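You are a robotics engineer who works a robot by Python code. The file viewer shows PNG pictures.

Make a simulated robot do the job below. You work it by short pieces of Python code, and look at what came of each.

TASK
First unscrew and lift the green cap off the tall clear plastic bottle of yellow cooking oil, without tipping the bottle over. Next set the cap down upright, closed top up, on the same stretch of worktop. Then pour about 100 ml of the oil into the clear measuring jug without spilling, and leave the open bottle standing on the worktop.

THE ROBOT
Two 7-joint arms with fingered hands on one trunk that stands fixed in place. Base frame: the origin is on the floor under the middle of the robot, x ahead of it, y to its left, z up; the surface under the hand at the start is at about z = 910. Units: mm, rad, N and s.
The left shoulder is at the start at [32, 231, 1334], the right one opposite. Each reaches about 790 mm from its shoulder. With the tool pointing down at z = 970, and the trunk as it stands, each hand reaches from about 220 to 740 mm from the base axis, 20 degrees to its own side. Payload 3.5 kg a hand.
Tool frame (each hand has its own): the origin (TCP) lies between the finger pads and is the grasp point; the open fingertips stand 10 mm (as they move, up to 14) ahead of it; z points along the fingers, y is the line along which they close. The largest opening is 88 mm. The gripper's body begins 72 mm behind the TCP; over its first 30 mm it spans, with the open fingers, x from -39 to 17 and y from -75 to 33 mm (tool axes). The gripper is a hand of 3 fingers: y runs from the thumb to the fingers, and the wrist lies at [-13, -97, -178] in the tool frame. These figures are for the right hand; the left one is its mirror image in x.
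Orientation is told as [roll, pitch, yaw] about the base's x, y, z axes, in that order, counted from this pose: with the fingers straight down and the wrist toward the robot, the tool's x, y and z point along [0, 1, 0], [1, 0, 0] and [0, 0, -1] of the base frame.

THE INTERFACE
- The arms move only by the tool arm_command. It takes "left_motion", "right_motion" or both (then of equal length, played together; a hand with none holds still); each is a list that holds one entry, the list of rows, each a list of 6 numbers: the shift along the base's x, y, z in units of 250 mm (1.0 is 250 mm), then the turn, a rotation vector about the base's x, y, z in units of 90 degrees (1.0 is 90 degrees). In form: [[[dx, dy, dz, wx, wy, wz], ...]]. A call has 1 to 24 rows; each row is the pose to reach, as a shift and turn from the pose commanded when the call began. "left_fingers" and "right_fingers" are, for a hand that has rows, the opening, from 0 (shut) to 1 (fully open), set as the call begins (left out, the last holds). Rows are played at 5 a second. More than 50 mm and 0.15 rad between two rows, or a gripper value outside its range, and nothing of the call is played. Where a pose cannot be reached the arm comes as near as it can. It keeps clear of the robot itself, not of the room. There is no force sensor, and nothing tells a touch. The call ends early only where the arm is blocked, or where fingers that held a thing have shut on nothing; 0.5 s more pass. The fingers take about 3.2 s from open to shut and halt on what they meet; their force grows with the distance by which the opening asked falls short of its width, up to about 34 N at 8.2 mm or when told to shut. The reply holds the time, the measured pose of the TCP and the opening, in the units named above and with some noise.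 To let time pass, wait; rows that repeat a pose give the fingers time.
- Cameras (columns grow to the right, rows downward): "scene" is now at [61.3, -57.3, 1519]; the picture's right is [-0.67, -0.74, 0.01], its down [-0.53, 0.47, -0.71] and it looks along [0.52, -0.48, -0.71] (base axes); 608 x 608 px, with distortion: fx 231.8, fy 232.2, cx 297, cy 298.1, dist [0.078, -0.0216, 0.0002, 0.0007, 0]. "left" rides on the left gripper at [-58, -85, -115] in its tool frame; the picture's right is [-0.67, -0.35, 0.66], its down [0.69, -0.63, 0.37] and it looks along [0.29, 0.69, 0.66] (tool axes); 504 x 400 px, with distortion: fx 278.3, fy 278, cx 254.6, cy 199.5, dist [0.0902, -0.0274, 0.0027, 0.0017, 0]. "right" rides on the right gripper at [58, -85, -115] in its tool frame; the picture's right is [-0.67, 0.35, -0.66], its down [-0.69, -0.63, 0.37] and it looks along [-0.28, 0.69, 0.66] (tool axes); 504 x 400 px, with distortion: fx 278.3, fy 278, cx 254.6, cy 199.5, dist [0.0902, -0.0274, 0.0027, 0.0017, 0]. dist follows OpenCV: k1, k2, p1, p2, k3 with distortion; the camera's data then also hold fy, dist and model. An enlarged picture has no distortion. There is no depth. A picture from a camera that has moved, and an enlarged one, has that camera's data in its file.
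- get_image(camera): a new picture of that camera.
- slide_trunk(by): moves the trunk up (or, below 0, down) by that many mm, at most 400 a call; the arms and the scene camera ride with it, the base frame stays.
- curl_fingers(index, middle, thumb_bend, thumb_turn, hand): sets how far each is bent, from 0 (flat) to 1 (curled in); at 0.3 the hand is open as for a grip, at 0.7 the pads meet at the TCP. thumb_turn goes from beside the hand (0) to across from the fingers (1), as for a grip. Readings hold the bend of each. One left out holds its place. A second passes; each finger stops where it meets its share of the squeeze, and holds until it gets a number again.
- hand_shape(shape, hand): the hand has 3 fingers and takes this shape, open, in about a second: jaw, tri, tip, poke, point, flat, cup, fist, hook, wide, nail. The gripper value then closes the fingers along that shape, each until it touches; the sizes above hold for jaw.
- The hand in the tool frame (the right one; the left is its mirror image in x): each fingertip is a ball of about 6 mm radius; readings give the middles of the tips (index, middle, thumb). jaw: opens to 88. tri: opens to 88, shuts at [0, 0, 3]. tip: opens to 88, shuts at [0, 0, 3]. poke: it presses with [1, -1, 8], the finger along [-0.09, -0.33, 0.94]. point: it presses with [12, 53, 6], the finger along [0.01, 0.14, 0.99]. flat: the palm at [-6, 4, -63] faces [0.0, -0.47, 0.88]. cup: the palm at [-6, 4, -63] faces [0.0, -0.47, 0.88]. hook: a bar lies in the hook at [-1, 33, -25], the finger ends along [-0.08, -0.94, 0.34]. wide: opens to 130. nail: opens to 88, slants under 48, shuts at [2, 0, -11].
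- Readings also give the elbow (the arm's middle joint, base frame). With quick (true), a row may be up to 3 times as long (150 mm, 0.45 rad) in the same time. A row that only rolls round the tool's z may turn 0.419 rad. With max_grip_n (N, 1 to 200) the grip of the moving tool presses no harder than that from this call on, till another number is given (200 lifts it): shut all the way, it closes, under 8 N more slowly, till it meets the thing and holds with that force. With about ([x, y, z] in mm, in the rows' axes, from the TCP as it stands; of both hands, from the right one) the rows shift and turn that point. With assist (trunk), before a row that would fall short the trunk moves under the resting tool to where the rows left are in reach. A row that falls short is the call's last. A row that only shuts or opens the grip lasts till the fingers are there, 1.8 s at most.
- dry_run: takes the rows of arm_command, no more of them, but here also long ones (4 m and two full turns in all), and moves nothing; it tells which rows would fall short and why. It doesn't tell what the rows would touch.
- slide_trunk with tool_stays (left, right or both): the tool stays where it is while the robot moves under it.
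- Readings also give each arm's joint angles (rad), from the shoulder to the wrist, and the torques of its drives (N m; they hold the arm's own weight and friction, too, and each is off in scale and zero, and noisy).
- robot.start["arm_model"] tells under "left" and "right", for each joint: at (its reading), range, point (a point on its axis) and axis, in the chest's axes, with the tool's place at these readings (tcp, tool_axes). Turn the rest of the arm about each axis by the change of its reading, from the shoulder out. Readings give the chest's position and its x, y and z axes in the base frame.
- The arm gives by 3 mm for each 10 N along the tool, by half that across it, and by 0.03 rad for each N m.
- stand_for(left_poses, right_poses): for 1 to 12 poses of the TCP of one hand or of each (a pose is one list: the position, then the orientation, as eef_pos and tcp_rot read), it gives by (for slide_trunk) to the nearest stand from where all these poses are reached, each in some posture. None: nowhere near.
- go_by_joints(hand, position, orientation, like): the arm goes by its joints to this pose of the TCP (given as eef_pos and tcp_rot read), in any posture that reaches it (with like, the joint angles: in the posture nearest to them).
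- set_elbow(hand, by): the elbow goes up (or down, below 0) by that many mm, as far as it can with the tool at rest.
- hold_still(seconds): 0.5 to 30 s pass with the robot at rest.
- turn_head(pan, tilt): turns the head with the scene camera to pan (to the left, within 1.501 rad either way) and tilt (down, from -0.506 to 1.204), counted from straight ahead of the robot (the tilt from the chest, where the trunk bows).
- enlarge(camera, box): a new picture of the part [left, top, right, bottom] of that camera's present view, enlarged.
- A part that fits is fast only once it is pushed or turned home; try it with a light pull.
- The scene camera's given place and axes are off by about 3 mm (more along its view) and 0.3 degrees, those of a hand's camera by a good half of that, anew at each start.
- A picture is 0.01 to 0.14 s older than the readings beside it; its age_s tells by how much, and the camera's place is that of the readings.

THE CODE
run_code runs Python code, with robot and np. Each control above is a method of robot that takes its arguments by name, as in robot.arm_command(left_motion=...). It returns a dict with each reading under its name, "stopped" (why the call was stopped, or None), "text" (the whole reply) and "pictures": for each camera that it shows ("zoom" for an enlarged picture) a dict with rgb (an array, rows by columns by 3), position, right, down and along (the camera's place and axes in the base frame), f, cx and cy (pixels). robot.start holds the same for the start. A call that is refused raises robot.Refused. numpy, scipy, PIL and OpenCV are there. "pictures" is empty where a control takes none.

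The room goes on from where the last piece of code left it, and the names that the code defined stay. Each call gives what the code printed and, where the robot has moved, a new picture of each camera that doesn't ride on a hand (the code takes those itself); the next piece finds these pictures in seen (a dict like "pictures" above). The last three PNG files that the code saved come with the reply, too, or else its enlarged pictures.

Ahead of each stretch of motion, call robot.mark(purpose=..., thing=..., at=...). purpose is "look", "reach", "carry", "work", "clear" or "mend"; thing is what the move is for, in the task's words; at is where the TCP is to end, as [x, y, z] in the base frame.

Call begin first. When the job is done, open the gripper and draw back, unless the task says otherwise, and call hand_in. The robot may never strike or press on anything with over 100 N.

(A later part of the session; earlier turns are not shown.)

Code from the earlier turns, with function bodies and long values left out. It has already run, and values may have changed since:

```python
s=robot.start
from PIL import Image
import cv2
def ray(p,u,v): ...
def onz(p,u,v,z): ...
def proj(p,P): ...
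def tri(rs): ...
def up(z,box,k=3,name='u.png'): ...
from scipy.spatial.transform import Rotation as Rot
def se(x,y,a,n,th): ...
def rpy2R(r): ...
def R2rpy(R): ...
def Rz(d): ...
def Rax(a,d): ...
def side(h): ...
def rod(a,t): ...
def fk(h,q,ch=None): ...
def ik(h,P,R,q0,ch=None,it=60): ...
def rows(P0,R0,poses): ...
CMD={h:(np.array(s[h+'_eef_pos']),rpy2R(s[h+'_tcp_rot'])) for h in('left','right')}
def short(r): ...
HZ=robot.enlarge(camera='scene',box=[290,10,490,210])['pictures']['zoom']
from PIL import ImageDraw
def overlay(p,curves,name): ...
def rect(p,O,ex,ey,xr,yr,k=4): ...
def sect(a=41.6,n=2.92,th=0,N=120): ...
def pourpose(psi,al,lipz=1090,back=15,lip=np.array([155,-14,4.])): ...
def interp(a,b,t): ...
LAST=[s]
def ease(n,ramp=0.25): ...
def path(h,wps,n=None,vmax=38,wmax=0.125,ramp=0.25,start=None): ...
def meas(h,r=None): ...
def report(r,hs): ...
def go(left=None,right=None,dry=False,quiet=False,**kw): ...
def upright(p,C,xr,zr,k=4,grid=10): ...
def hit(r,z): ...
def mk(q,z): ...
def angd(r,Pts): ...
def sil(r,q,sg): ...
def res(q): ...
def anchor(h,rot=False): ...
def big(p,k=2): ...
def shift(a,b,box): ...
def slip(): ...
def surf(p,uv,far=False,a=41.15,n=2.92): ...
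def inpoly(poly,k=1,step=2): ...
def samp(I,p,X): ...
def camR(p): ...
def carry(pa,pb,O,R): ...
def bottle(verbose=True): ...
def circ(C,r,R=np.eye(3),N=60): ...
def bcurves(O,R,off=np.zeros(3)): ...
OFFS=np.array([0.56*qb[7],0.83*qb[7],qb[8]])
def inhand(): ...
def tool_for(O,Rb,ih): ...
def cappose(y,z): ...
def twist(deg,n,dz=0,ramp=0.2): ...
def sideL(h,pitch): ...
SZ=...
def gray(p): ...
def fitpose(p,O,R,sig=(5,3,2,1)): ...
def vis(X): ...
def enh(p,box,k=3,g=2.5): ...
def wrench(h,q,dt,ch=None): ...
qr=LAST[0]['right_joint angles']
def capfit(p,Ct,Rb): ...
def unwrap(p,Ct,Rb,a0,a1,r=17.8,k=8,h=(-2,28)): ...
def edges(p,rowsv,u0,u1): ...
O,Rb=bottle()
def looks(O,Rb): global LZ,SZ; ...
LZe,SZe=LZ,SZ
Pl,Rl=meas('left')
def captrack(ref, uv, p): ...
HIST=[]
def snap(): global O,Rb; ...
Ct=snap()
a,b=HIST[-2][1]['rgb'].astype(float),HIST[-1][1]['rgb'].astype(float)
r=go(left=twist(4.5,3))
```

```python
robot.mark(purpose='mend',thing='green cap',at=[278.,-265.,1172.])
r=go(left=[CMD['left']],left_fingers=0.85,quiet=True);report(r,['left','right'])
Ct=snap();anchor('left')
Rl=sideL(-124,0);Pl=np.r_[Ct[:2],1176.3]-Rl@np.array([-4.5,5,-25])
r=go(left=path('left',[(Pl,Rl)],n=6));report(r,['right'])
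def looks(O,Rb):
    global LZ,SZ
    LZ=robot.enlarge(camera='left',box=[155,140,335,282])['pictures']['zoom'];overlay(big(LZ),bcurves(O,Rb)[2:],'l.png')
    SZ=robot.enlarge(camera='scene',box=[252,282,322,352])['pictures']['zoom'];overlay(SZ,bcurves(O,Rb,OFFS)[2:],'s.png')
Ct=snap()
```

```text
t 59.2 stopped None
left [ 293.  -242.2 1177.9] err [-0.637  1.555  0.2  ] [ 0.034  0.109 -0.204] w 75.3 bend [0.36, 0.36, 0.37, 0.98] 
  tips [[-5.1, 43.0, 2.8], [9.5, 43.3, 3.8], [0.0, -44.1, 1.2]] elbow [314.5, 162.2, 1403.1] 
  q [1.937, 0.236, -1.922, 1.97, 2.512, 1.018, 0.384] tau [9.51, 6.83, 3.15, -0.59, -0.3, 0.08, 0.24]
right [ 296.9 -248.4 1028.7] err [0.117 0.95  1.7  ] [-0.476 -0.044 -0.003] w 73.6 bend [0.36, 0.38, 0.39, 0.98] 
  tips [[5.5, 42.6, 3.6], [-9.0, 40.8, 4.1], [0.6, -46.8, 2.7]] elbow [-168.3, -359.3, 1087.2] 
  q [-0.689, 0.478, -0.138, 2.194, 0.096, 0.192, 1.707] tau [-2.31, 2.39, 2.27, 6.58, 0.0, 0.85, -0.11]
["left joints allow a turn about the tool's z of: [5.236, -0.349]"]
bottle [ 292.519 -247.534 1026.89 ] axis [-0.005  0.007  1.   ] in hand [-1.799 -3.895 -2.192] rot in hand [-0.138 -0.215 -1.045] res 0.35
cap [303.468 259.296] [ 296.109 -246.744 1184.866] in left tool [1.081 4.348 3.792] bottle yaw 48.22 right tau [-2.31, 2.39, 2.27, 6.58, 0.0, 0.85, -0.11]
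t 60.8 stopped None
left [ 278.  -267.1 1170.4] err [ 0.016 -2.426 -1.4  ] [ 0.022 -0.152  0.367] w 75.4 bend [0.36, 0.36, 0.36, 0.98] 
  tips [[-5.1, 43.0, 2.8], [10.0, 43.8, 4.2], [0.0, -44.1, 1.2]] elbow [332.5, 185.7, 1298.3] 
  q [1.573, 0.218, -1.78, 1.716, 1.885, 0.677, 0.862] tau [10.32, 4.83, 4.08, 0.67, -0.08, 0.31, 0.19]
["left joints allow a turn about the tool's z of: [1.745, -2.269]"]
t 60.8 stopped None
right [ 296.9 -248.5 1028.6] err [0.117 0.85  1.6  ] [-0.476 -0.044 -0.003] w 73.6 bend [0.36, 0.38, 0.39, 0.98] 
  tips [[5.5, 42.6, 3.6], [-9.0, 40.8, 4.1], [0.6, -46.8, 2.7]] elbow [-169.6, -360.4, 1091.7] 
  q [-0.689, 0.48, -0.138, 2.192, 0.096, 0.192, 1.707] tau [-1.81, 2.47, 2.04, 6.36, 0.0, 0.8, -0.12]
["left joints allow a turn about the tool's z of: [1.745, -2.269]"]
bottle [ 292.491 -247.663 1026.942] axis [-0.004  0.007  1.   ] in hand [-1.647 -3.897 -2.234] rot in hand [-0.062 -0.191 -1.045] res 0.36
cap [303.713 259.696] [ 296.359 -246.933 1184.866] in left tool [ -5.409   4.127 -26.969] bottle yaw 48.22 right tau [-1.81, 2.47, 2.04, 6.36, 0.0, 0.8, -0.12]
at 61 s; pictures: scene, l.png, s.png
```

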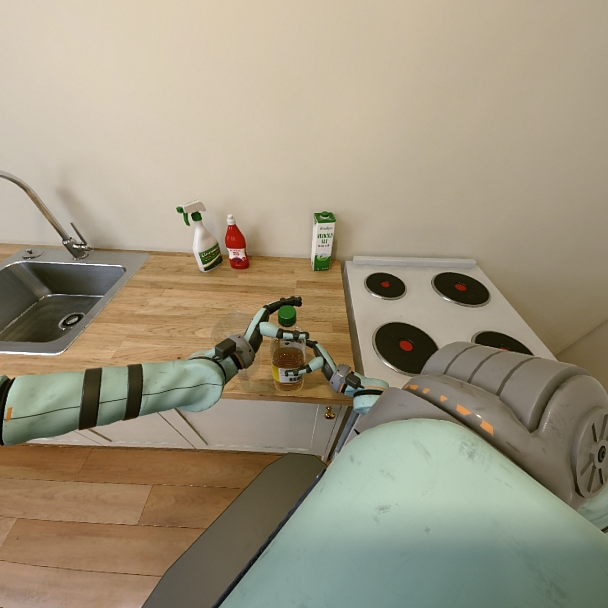

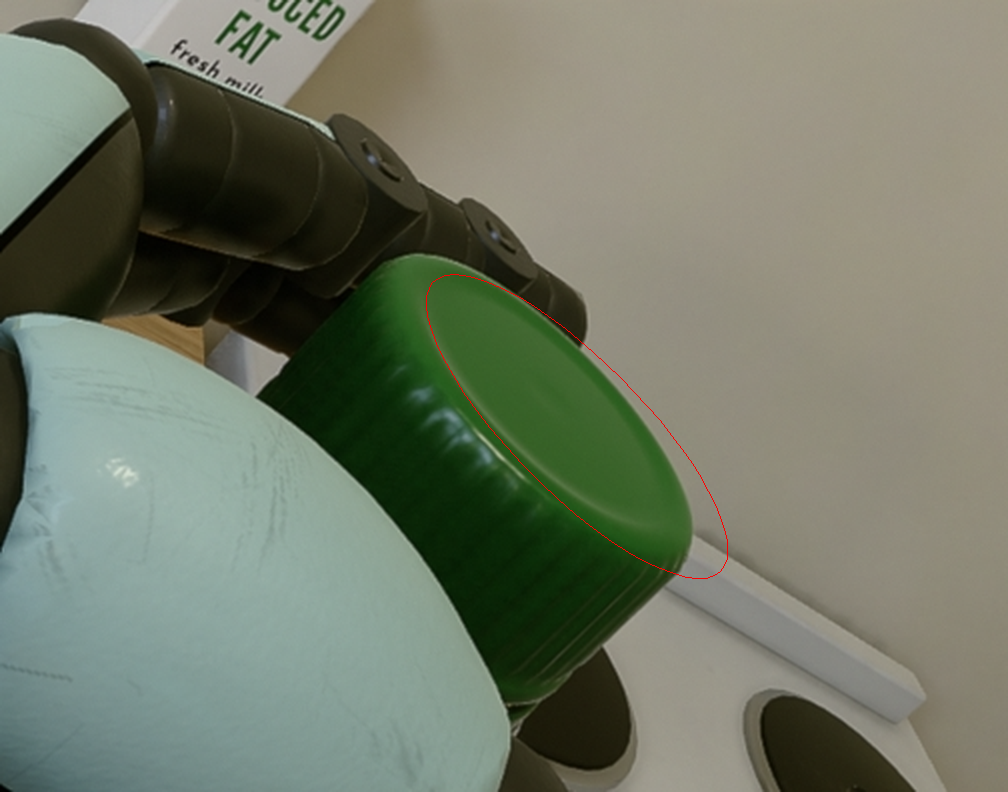

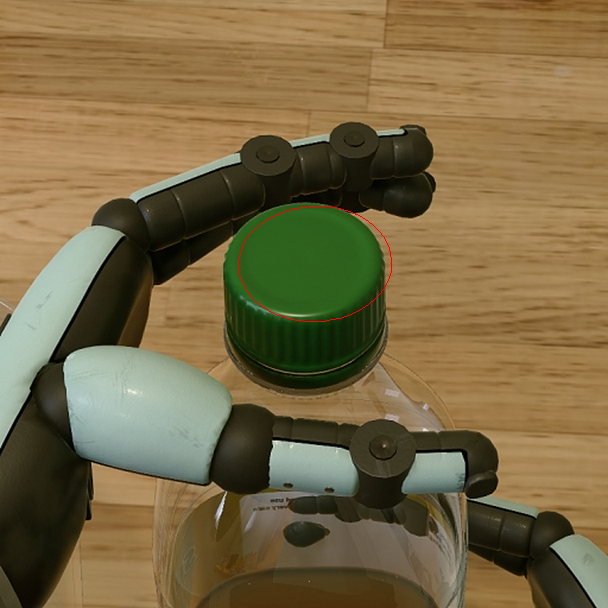

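```python
Pl,Rl=meas('left')
def tl(a,b):
    o,d=ray(SZ,*b);X,e=tri([ray(big(LZ),*a),(o+OFFS,d)]);return Rl.T@(X-Pl),round(e[0],2)
print('PIP top',tl((378,158),(267,154)),'DIP top',tl((503,238),(354,140)),'tip',tl((540,310),(408,155)),'cap top',tl((545,400),(303.7,259.7)))
r=robot.curl_fingers(index=1,middle=1,thumb_bend=1,hand='left');LAST[0]=r;report(r,['left','right']);snap()
```

```text
PIP top (array([-14.636,  38.245, -31.699]), np.float64(0.06)) DIP top (array([-13.084,  41.492, -10.485]), np.float64(0.07)) tip (array([-6.953, 41.841,  2.206]), np.float64(0.83)) cap top (array([-16.402,   2.51 , -27.201]), np.float64(0.11))
t 62.2 stopped None
left [ 276.5 -268.2 1172.5] err [-1.484 -3.526  0.7  ] [-0.155 -0.517  0.139] w 0.0 bend [0.7, 0.81, 0.96, 1.0] 
  tips [[-0.9, 10.3, 0.3], [7.8, -7.9, -16.8], [-4.0, 7.0, -12.0]] elbow [333.2, 184.9, 1299.4] 
  q [1.576, 0.213, -1.777, 1.714, 1.885, 0.677, 0.86] tau [8.48, 6.35, 1.06, -1.0, 0.58, -0.1, 0.38]
right [ 297.2 -247.2 1028.9] err [0.417 2.15  1.9  ] [-0.525  0.075 -0.175] w 73.6 bend [0.36, 0.38, 0.39, 0.97] 
  tips [[5.5, 42.6, 3.6], [-9.3, 40.0, 5.3], [1.2, -46.3, 2.4]] elbow [-166.1, -358.9, 1087.2] 
  q [-0.686, 0.473, -0.14, 2.194, 0.098, 0.178, 1.707] tau [-4.47, 3.73, 2.98, 4.72, 0.13, 0.44, -0.11]
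bottle [ 294.219 -244.539 1028.16 ] axis [0.018 0.024 1.   ] in hand [-0.72  -4.     0.064] rot in hand [ 0.142  1.244 -1.266] res 0.45
cap [273.16  254.261] [ 302.019 -242.148 1184.866] in left tool [ -3.206   6.705 -35.861] bottle yaw 47.82 right tau [-4.47, 3.73, 2.98, 4.72, 0.13, 0.44, -0.11]
at 62 s; pictures: scene, l.png, s.png
```

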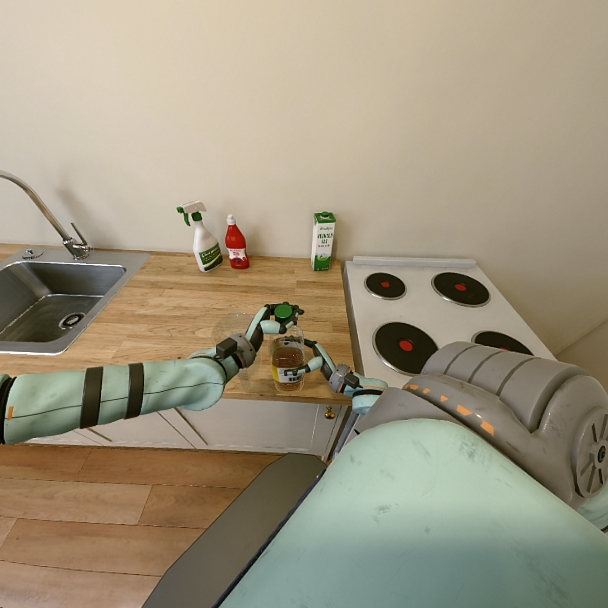

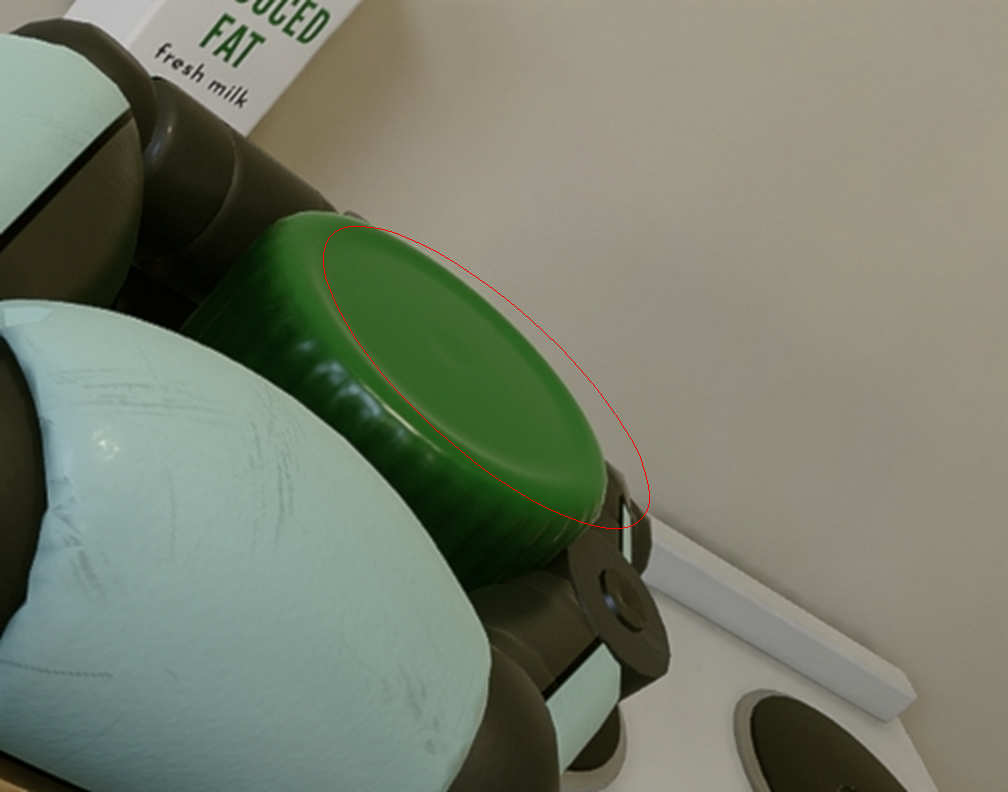

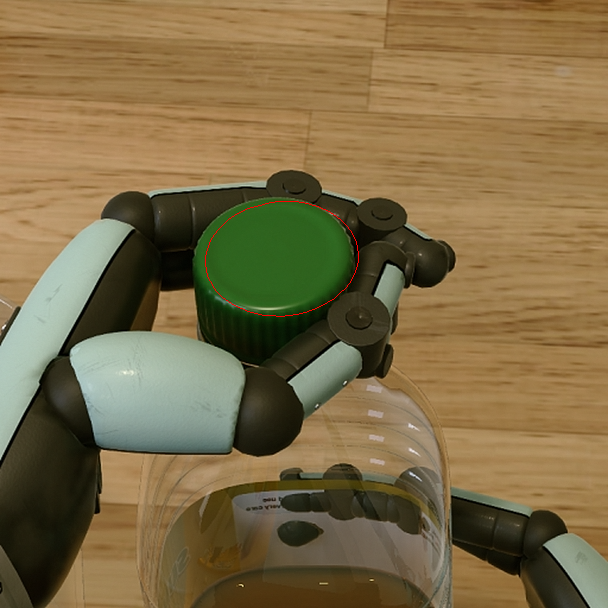

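```python
robot.mark(purpose='work',thing='green cap',at=[280.,-278.,1172.])
anchor('left');CAPC=np.array([302,-242.1,0])
def step(deg,shift=(0,0,0),n=3):
    global CAPC
    sh=np.array(shift,float);T=twist(deg,n);T=[(P+sh*t,R) for (P,R),t in zip(T,ease(n,.2))]
    r=go(left=T);CAPC=CAPC+[sh[0],sh[1],0]
    print('   right rot',np.degrees(Rot.from_matrix(meas('right')[1]@CMD['right'][1].T).as_rotvec()));return snap()
step(4.5,(-6,-5,0),4)
step(4.5)
Image.fromarray(np.vstack([h[2] for h in HIST[-4:]])).save('a.png')
```

```text
t 63.5 stopped None
left [ 273.3 -274.  1171.8] err [ 0.674  1.12  -0.7  ] [-0.223 -0.136 -0.466] w 0.0 bend [0.7, 0.83, 0.82, 1.0] 
  tips [[-0.5, 11.1, -1.2], [7.7, -6.9, -19.6], [-4.0, 9.2, -12.8]] elbow [331.0, 174.1, 1297.7] 
  q [1.593, 0.187, -1.791, 1.744, 2.021, 0.777, 0.7] tau [9.8, 4.86, 3.39, -0.52, 0.25, 0.18, 0.3]
["left joints allow a turn about the tool's z of: [1.92, -2.269]"]
   right rot [-0.401  0.042  0.342]
bottle [ 292.602 -245.185 1027.047] axis [0.003 0.011 1.   ] in hand [-1.638 -5.432 -1.173] rot in hand [-0.016  0.251 -0.936] res 0.35
cap [293.754 258.406] [ 297.772 -245.535 1184.866] in left tool [ -4.119   6.999 -36.874] bottle yaw 48.67 right tau [-2.23, 3.33, 2.4, 6.69, -0.01, 0.82, -0.16]
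t 64.6 stopped None
left [ 276.9 -274.7 1170.8] err [ 2.003  2.168 -1.7  ] [ 0.23  -0.425 -0.438] w 0.0 bend [0.7, 0.83, 0.82, 1.0] 
  tips [[-0.9, 11.3, -1.6], [7.7, -6.9, -19.6], [-4.0, 9.8, -14.0]] elbow [327.7, 166.7, 1304.5] 
  q [1.616, 0.169, -1.803, 1.777, 2.133, 0.885, 0.562] tau [9.35, 5.58, 2.57, -0.86, 0.52, 0.44, 0.25]
["left joints allow a turn about the tool's z of: [2.269, -2.269]"]
   right rot [-0.451  0.159  0.513]
bottle [ 294.929 -246.4   1026.619] axis [0.007 0.014 1.   ] in hand [-2.28  -2.986 -1.061] rot in hand [-0.035  0.401 -0.92 ] res 0.39
cap [288.093 256.573] [ 299.087 -244.739 1184.866] in left tool [ -4.781   7.192 -36.62 ] bottle yaw 48.86 right tau [-2.92, 3.15, 2.28, 5.98, -0.08, 0.77, -0.23]
at 65 s; pictures: scene, l.png, s.png, a.png
```

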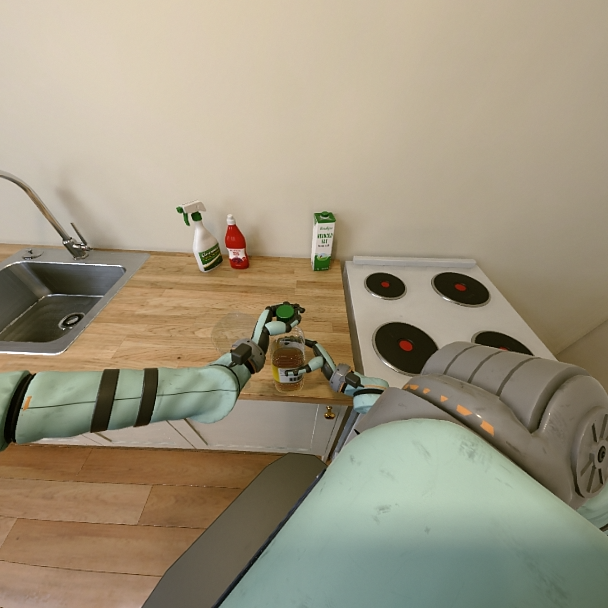

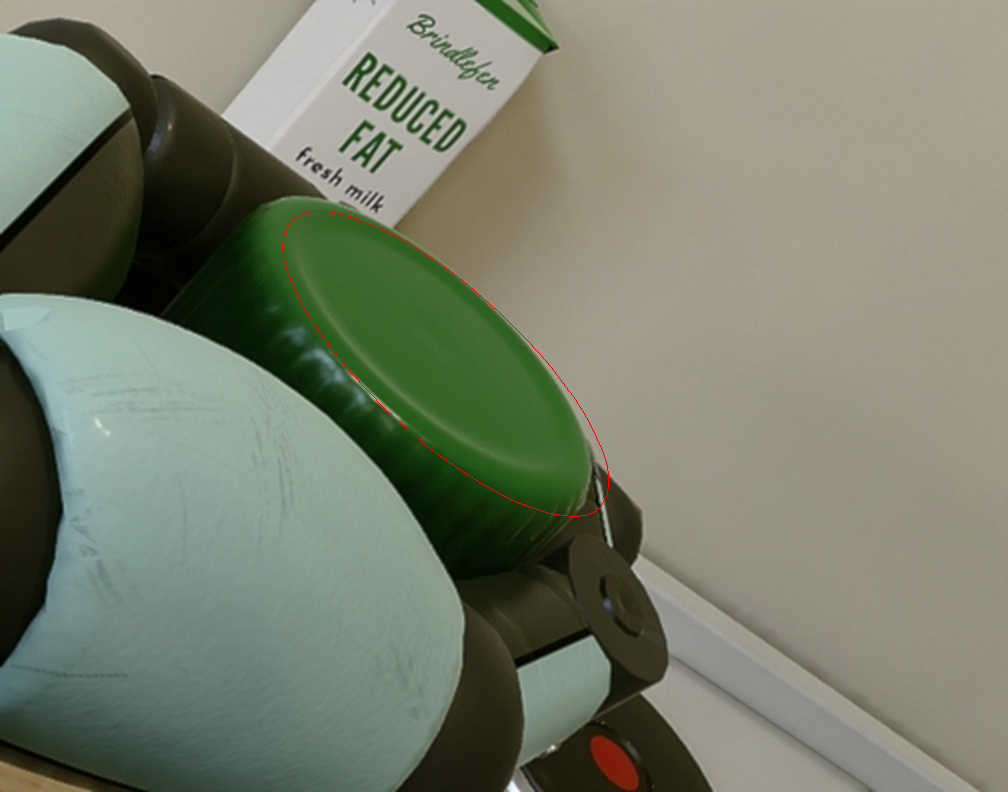

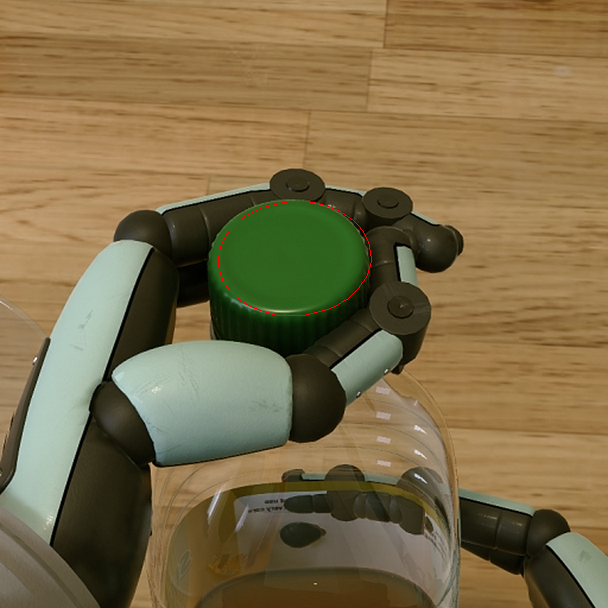

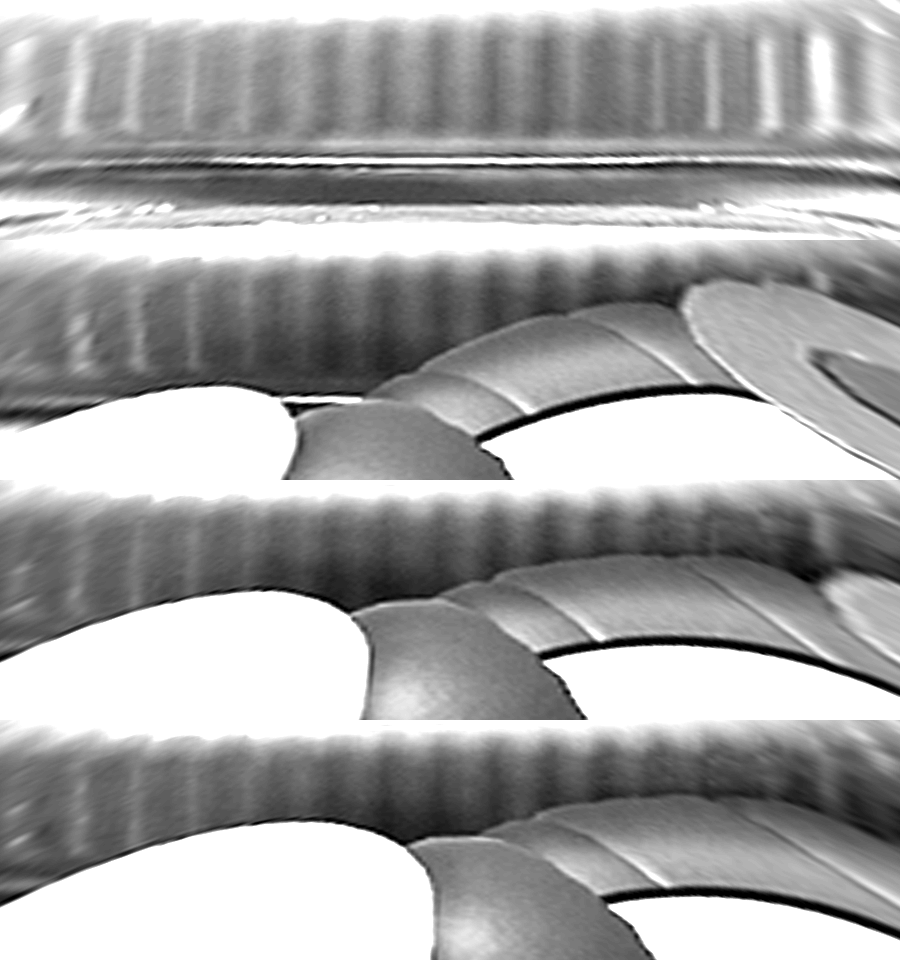

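```python
def handplane(p,P,R,x,name,off=OFFS):
    im=Image.fromarray(rect(p,P+R[:,0]*x-off,R[:,1],R[:,2],(-70,70),(-100,20),k=6));d=ImageDraw.Draw(im)
    for y in range(-60,70,10): d.line([((y+70)*6,0),((y+70)*6,720)],fill='red' if y==0 else (200,200,0));d.text(((y+70)*6+2,2),str(y),fill='white')
    for z in range(-100,20,10): d.line([(0,(z+100)*6),(840,(z+100)*6)],fill='red' if z==0 else (200,200,0));d.text((2,(z+100)*6),str(z),fill='white')
    im.save(name)
handplane(HIST[-4][0],np.array([278,-267.1,1170.4]),sideL(-123.6,0),-7,'a.png')
handplane(HZ,np.array(s['right_eef_pos']),rpy2R(s['right_tcp_rot']),5,'b.png',off=np.array([0.5,0.8,3]))
```

```text
at 65 s; pictures: a.png, b.png
```

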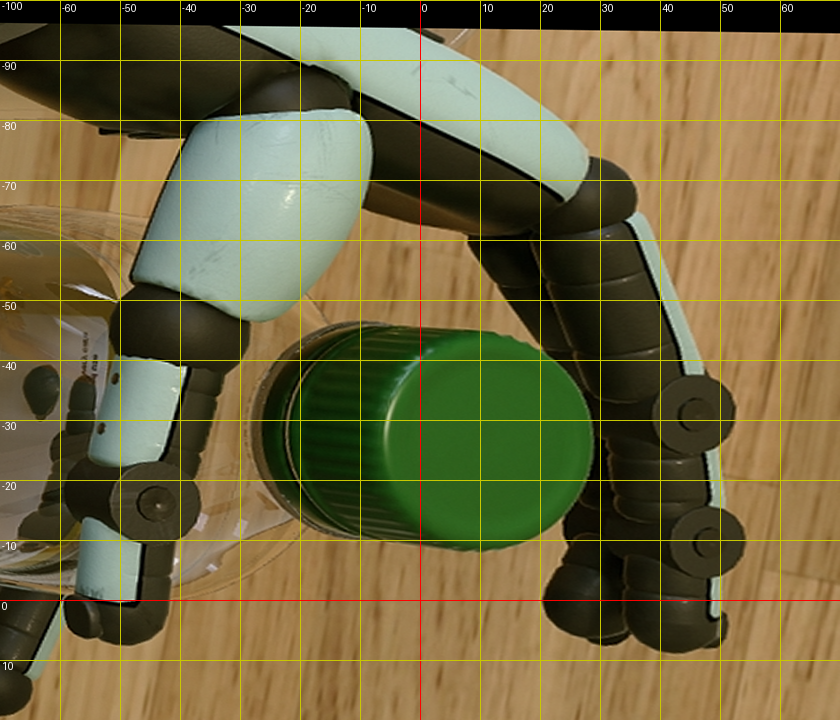

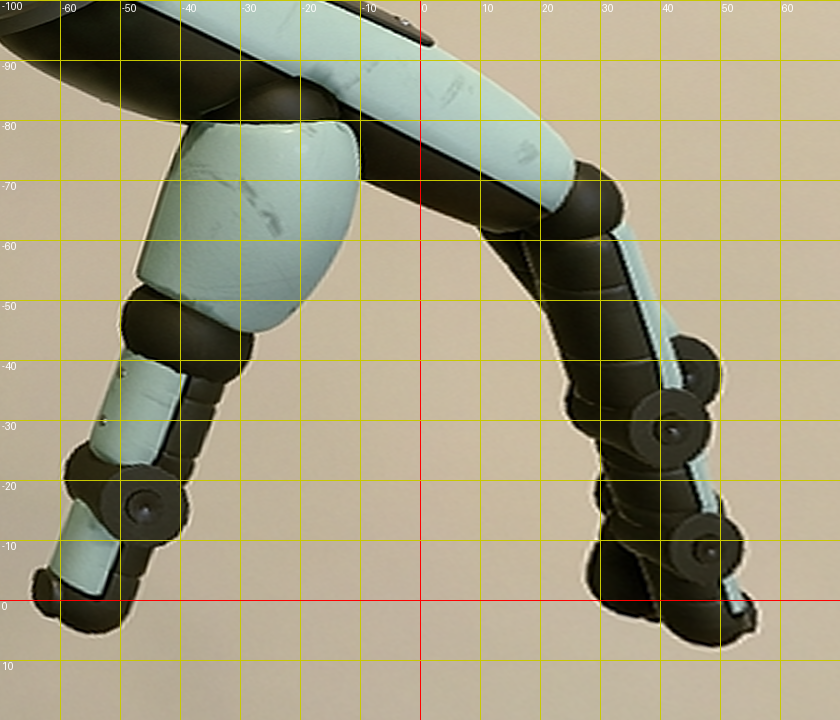

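```python
r=robot.curl_fingers(index=0.5,middle=1,thumb_bend=1,hand='left');LAST[0]=r;report(r,['left','right']);snap()
CAPC=np.array([297,-247,0.])
step(4.5,(-2,-3,2),4)
Image.fromarray(np.vstack([h[2] for h in HIST[-3:]])).save('a.png')
```

```text
t 65.9 stopped None
left [ 276.6 -275.5 1171.6] err [ 1.703  1.368 -0.9  ] [-0.038 -0.995 -0.379] w 3.2 bend [0.51, 0.83, 0.88, 0.93] 
  tips [[-0.6, 28.9, 0.1], [8.8, -4.2, -21.6], [-4.5, 15.9, -12.6]] elbow [328.5, 168.7, 1304.5] 
  q [1.613, 0.168, -1.805, 1.773, 2.122, 0.89, 0.555] tau [9.23, 5.52, 4.53, -0.54, 0.6, 0.84, 0.89]
right [ 296.1 -247.6 1027.4] err [-0.683  1.75   0.4  ] [-0.204  0.626  0.63 ] w 73.5 bend [0.36, 0.39, 0.39, 0.96] 
  tips [[5.5, 42.6, 3.6], [-9.3, 40.0, 5.3], [1.5, -46.3, 1.8]] elbow [-165.9, -363.0, 1092.5] 
  q [-0.686, 0.492, -0.14, 2.199, 0.108, 0.175, 1.721] tau [-4.69, 2.88, 2.11, 4.85, -0.24, 0.23, -0.42]
bottle [ 294.472 -245.667 1028.514] axis [0.044 0.013 0.999] in hand [ 1.103 -2.497  0.419] rot in hand [ 1.066  1.644 -1.01 ] res 0.55
cap [272.991 240.599] [ 305.335 -245.225 1184.866] in left tool [ -3.788  13.05  -39.697] bottle yaw 48.91 right tau [-4.69, 2.88, 2.11, 4.85, -0.24, 0.23, -0.42]
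t 67.1 stopped None
left [ 277.9 -279.3 1172.4] err [ 2.592  2.21  -2.1  ] [-0.531 -0.717 -0.701] w 2.4 bend [0.51, 0.83, 0.89, 0.93] 
  tips [[0.2, 29.6, 0.0], [8.6, -4.0, -23.2], [-2.0, 16.1, -12.7]] elbow [328.8, 159.2, 1302.7] 
  q [1.614, 0.141, -1.803, 1.789, 2.185, 0.998, 0.45] tau [10.85, 4.91, 7.66, 0.02, -0.44, 1.26, 0.77]
["left joints allow a turn about the tool's z of: [6.283, -2.269]"]
   right rot [-0.045  0.638  0.974]
bottle [ 292.663 -245.797 1029.531] axis [0.044 0.003 0.999] in hand [ 0.787 -5.107 -0.344] rot in hand [ 1.344  1.318 -0.544] res 0.55
cap [281.751 240.276] [ 303.933 -247.2   1184.866] in left tool [ -3.441  12.714 -39.328] bottle yaw 49.72 right tau [-3.5, 3.33, 2.41, 4.71, -0.27, -0.02, -0.52]
at 67 s; pictures: scene, l.png, s.png, a.png
```

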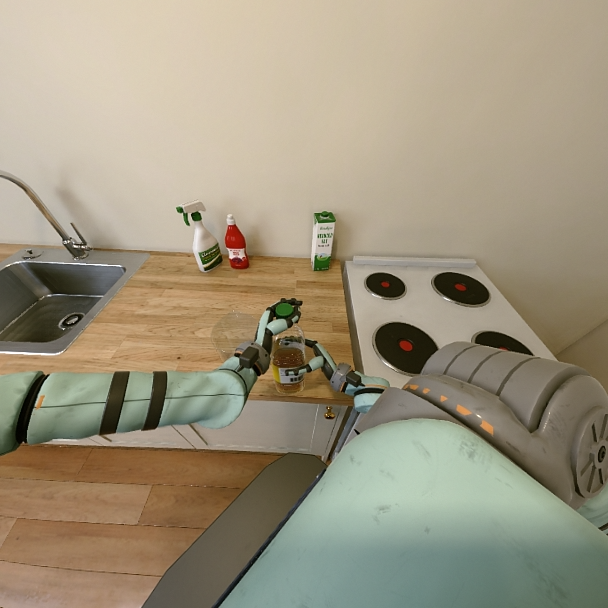

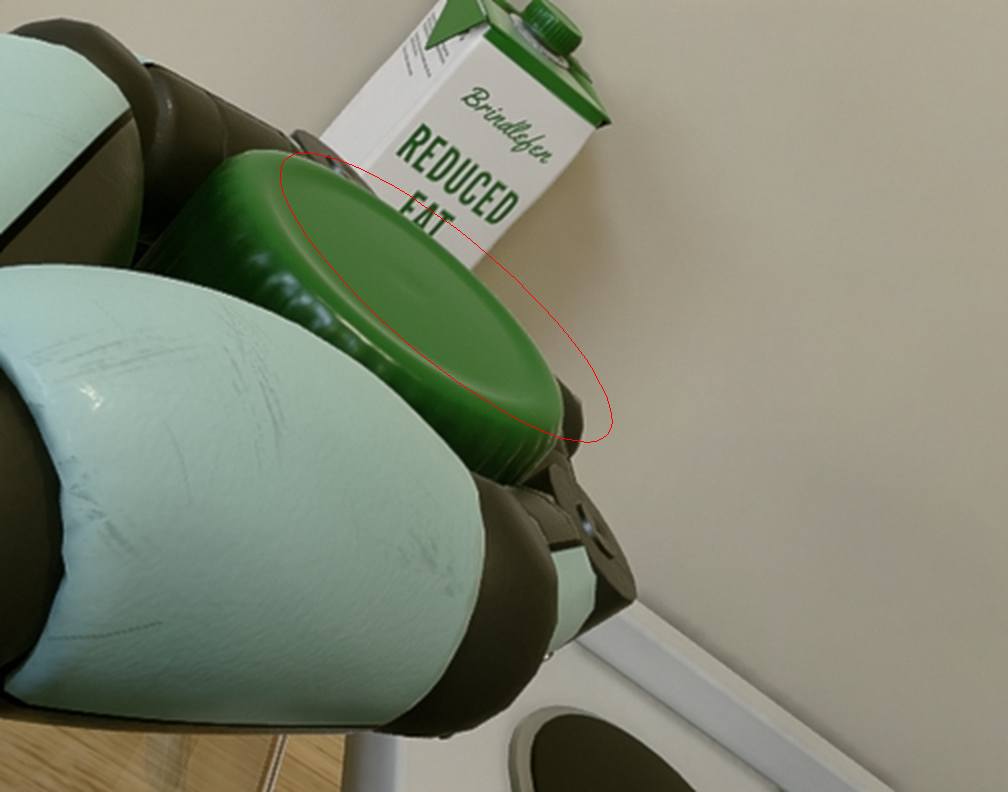

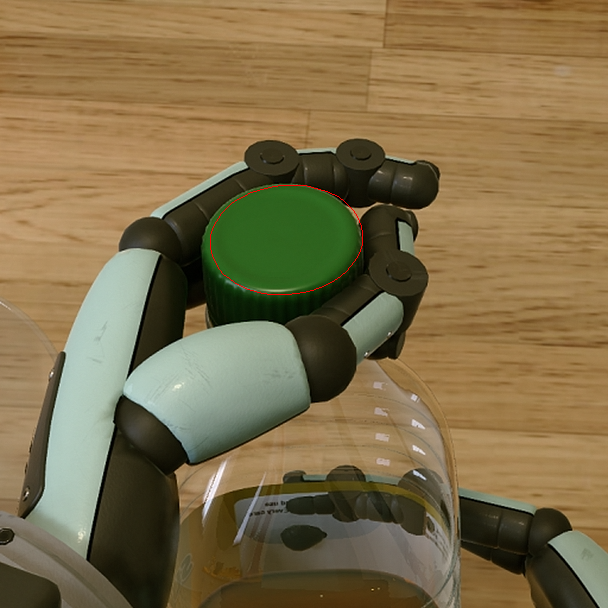

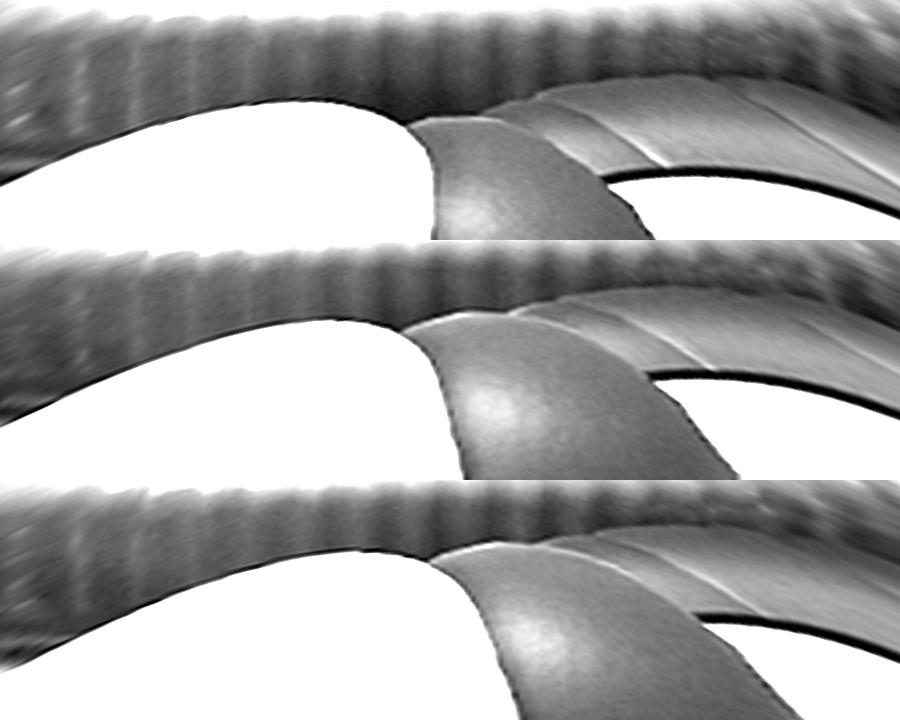

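```python
r=robot.curl_fingers(index=1,hand='left');LAST[0]=r;report(r,['left','right']);Ct=snap()
anchor('left');CAPC=np.r_[Ct[:2],0]
step(4.5,(296.5-Ct[0],-247-Ct[1],0),4)
step(4.5)
Image.fromarray(np.vstack([h[2] for h in HIST[-4:]])).save('a.png')
```

```text
t 68.0 stopped None
left [ 277.4 -279.4 1172.8] err [ 2.092  2.11  -1.7  ] [-0.776 -0.072 -0.759] w 5.0 bend [0.5, 0.83, 0.89, 0.99] 
  tips [[-5.4, 27.4, 3.4], [8.7, -4.7, -21.5], [-2.0, 16.1, -12.7]] elbow [328.8, 159.2, 1302.7] 
  q [1.614, 0.141, -1.801, 1.791, 2.19, 0.998, 0.456] tau [11.49, 6.68, 7.35, -0.94, -0.45, 1.36, 0.42]
right [ 297.3 -248.6 1028.6] err [0.517 0.75  1.6  ] [-0.045  0.638  1.089] w 73.3 bend [0.36, 0.38, 0.39, 0.97] 
  tips [[5.5, 42.6, 3.6], [-9.3, 40.0, 5.3], [1.5, -46.3, 1.8]] elbow [-167.4, -366.4, 1093.4] 
  q [-0.686, 0.504, -0.141, 2.197, 0.11, 0.18, 1.724] tau [-3.59, 3.43, 2.02, 4.52, -0.31, 0.08, -0.49]
bottle [ 293.266 -245.689 1029.561] axis [0.031 0.    1.   ] in hand [ 0.918 -4.971 -0.34 ] rot in hand [ 0.914  0.7   -0.536] res 0.52
cap [286.448 242.564] [ 302.793 -247.443 1184.866] in left tool [ -3.469  12.097 -38.949] bottle yaw 49.83 right tau [-3.59, 3.43, 2.02, 4.52, -0.31, 0.08, -0.49]
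t 69.2 stopped None
left [ 273.2 -281.4 1172.2] err [-0.493 -0.549 -0.6  ] [-0.587 -0.722 -1.306] w 4.9 bend [0.51, 0.83, 0.89, 0.99] 
  tips [[-5.4, 27.4, 3.4], [8.7, -4.7, -21.5], [-2.0, 16.1, -12.7]] elbow [325.1, 150.0, 1302.0] 
  q [1.62, 0.108, -1.803, 1.817, 2.238, 1.117, 0.342] tau [10.75, 4.09, 6.59, 1.19, -0.57, 0.81, 0.64]
["left joints allow a turn about the tool's z of: [6.283, -0.524]"]
   right rot [-0.224  0.339  1.259]
bottle [ 292.768 -246.657 1027.177] axis [-0.003  0.002  1.   ] in hand [-1.137 -4.05  -0.943] rot in hand [-0.289 -0.414 -0.183] res 0.41
cap [305.72  258.538] [ 296.127 -247.667 1184.866] in left tool [ -3.73   11.91  -39.003] bottle yaw 50.34 right tau [-1.97, 2.88, 2.75, 4.68, -0.18, 0.16, -0.42]
t 70.0 stopped None
left [ 276.5 -281.2 1170.8] err [ 0.081  1.336 -2.   ] [-0.249 -0.825 -1.449] w 4.8 bend [0.51, 0.83, 0.89, 0.99] 
  tips [[-5.4, 27.4, 3.4], [8.7, -4.7, -21.5], [-2.0, 16.1, -12.7]] elbow [321.8, 136.9, 1304.4] 
  q [1.635, 0.077, -1.808, 1.826, 2.279, 1.239, 0.26] tau [10.22, 4.42, 6.22, 0.8, -0.46, 0.67, 0.58]
["left joints allow a turn about the tool's z of: [6.283, -0.524]"]
   right rot [-0.18   0.302  1.317]
bottle [ 292.871 -246.659 1026.644] axis [-0.004  0.004  1.   ] in hand [-1.469 -4.033 -0.797] rot in hand [-0.443 -0.275 -0.069] res 0.42
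cap [304.025 261.184] [ 295.767 -247.09  1184.866] in left tool [ -4.944  11.208 -37.554] bottle yaw 50.51 right tau [-1.64, 3.06, 2.79, 5.34, -0.1, 0.28, -0.37]
at 70 s; pictures: scene, l.png, s.png, a.png
```

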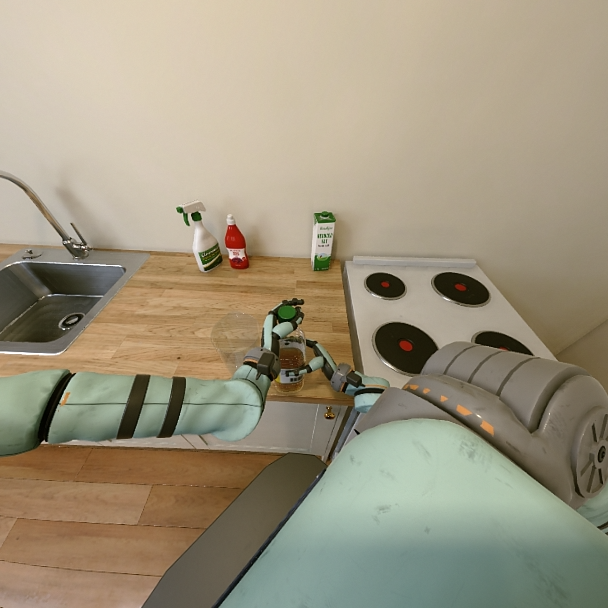

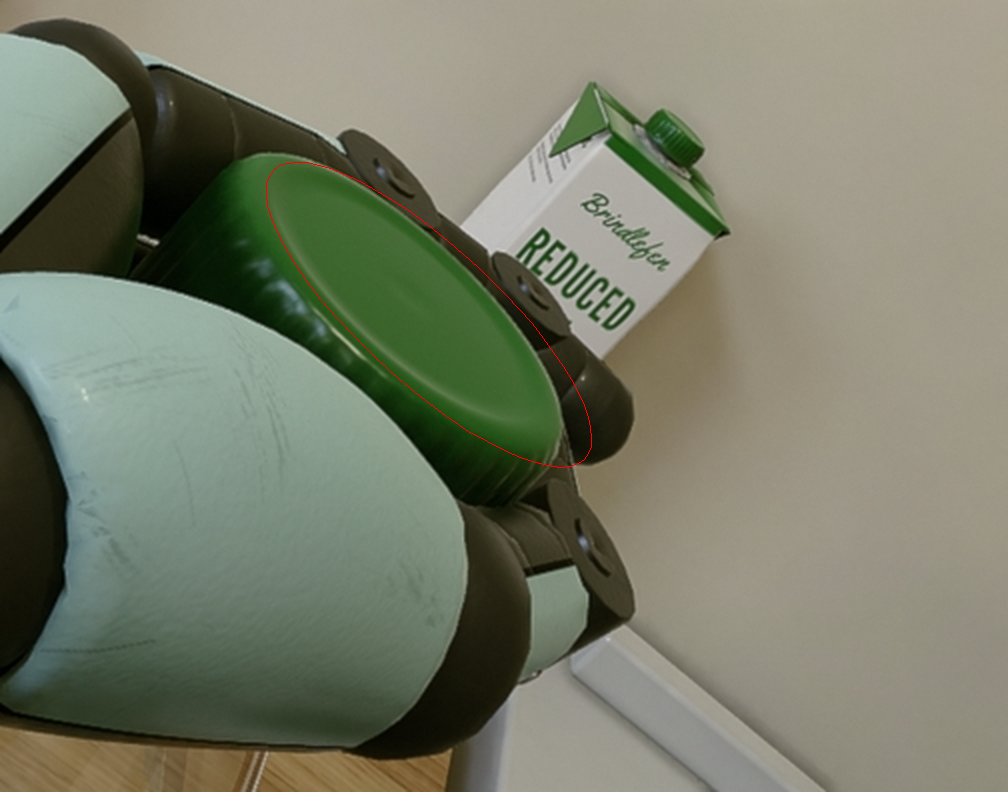

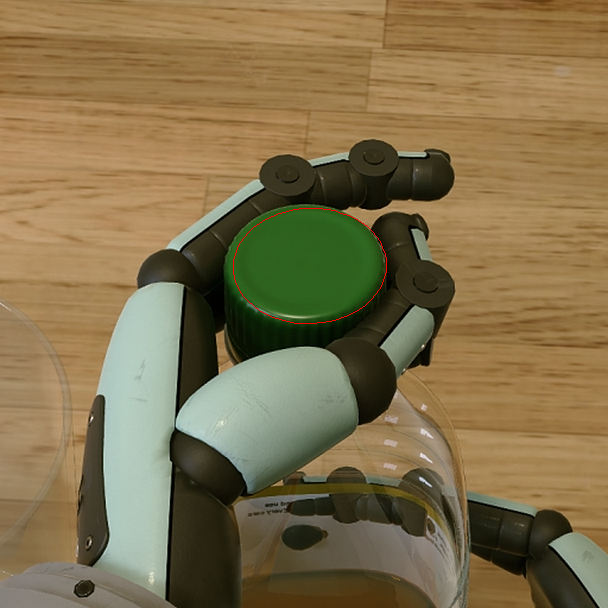

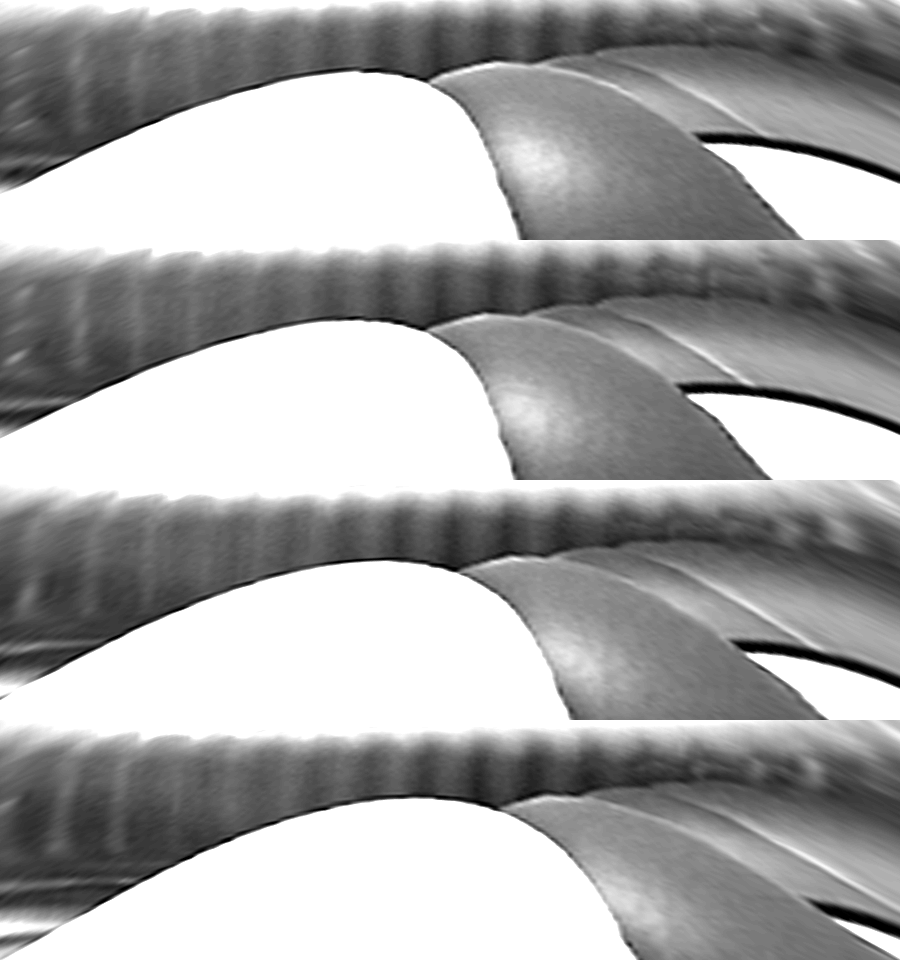

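```python
def headL(): R=CMD['left'][1];return np.degrees(np.arctan2(R[1,1],R[0,1]))-90
print(headL())
for dg in(44,40,36,30):
    T=twist(dg,10,1.0)
    if go(left=T,dry=True):break
r=go(left=T);print('   right rot',np.degrees(Rot.from_matrix(meas('right')[1]@CMD['right'][1].T).as_rotvec()));report(r,['right']);snap()
Image.fromarray(np.hstack([enh(h[1],(60,70,290,270),2) for h in HIST[-3:]])).save('a.png')
```

```text
-101.49999999999997
10 left hand would fall short: row 10 (row 10: the arm would meet the robot's body; short by 2.0 mm and 0.052 rad; no clear posture reaches the last pose from here; it does with the tool turned by [0.0, 0.0, -0.262] rad about the base axes; with assist the robot looks for a place from which the rows are in reach)
left fingertips at the last pose, as now bent (base frame): [[332.0, -274.0, 1180.0], [291.0, -271.0, 1166.0], [313.0, -267.0, 1177.0]]
10 every row is in reach
left fingertips at the last pose, as now bent (base frame): [[330.0, -277.0, 1180.0], [290.0, -270.0, 1166.0], [312.0, -269.0, 1177.0]]
t 72.2 stopped None
left [ 304.4 -286.5 1173.5] err [ 0.441  0.63  -0.3  ] [-0.352 -0.579 -0.541] w 4.8 bend [0.51, 0.83, 0.89, 1.0] 
  tips [[-5.2, 26.6, 3.1], [9.5, -5.2, -21.9], [-2.0, 16.1, -12.7]] elbow [268.6, 76.0, 1212.0] 
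  q [1.356, -0.255, -1.587, 1.602, 2.056, 2.131, -0.593] tau [9.31, 0.03, 6.31, 2.58, -1.87, -1.03, 0.28]
["left joints allow a turn about the tool's z of: [0.175, -0.873]"]
   right rot [-0.283  0.092  0.399]
t 72.2 stopped None
right [ 295.2 -248.9 1029.9] err [-1.583  0.45   2.9  ] [-0.283  0.092  0.399] w 73.6 bend [0.36, 0.38, 0.38, 0.97] 
  tips [[5.8, 41.8, 4.0], [-7.7, 39.8, 3.4], [1.3, -46.1, 2.2]] elbow [-168.7, -360.2, 1091.9] 
  q [-0.691, 0.489, -0.138, 2.201, 0.103, 0.183, 1.716] tau [-3.67, 2.56, 1.95, 4.15, -0.25, -0.12, -0.39]
["left joints allow a turn about the tool's z of: [0.175, -0.873]"]
bottle [ 294.133 -247.853 1029.463] axis [-0.007 -0.001  1.   ] in hand [-0.434 -1.492  0.11 ] rot in hand [-0.153 -0.586 -0.724] res 0.34
cap [306.197 250.25 ] [ 296.922 -249.418 1184.866] in left tool [ -2.671  10.796 -36.234] bottle yaw 48.94 right tau [-3.67, 2.56, 1.95, 4.15, -0.25, -0.12, -0.39]
at 72 s; pictures: scene, l.png, s.png, a.png
```

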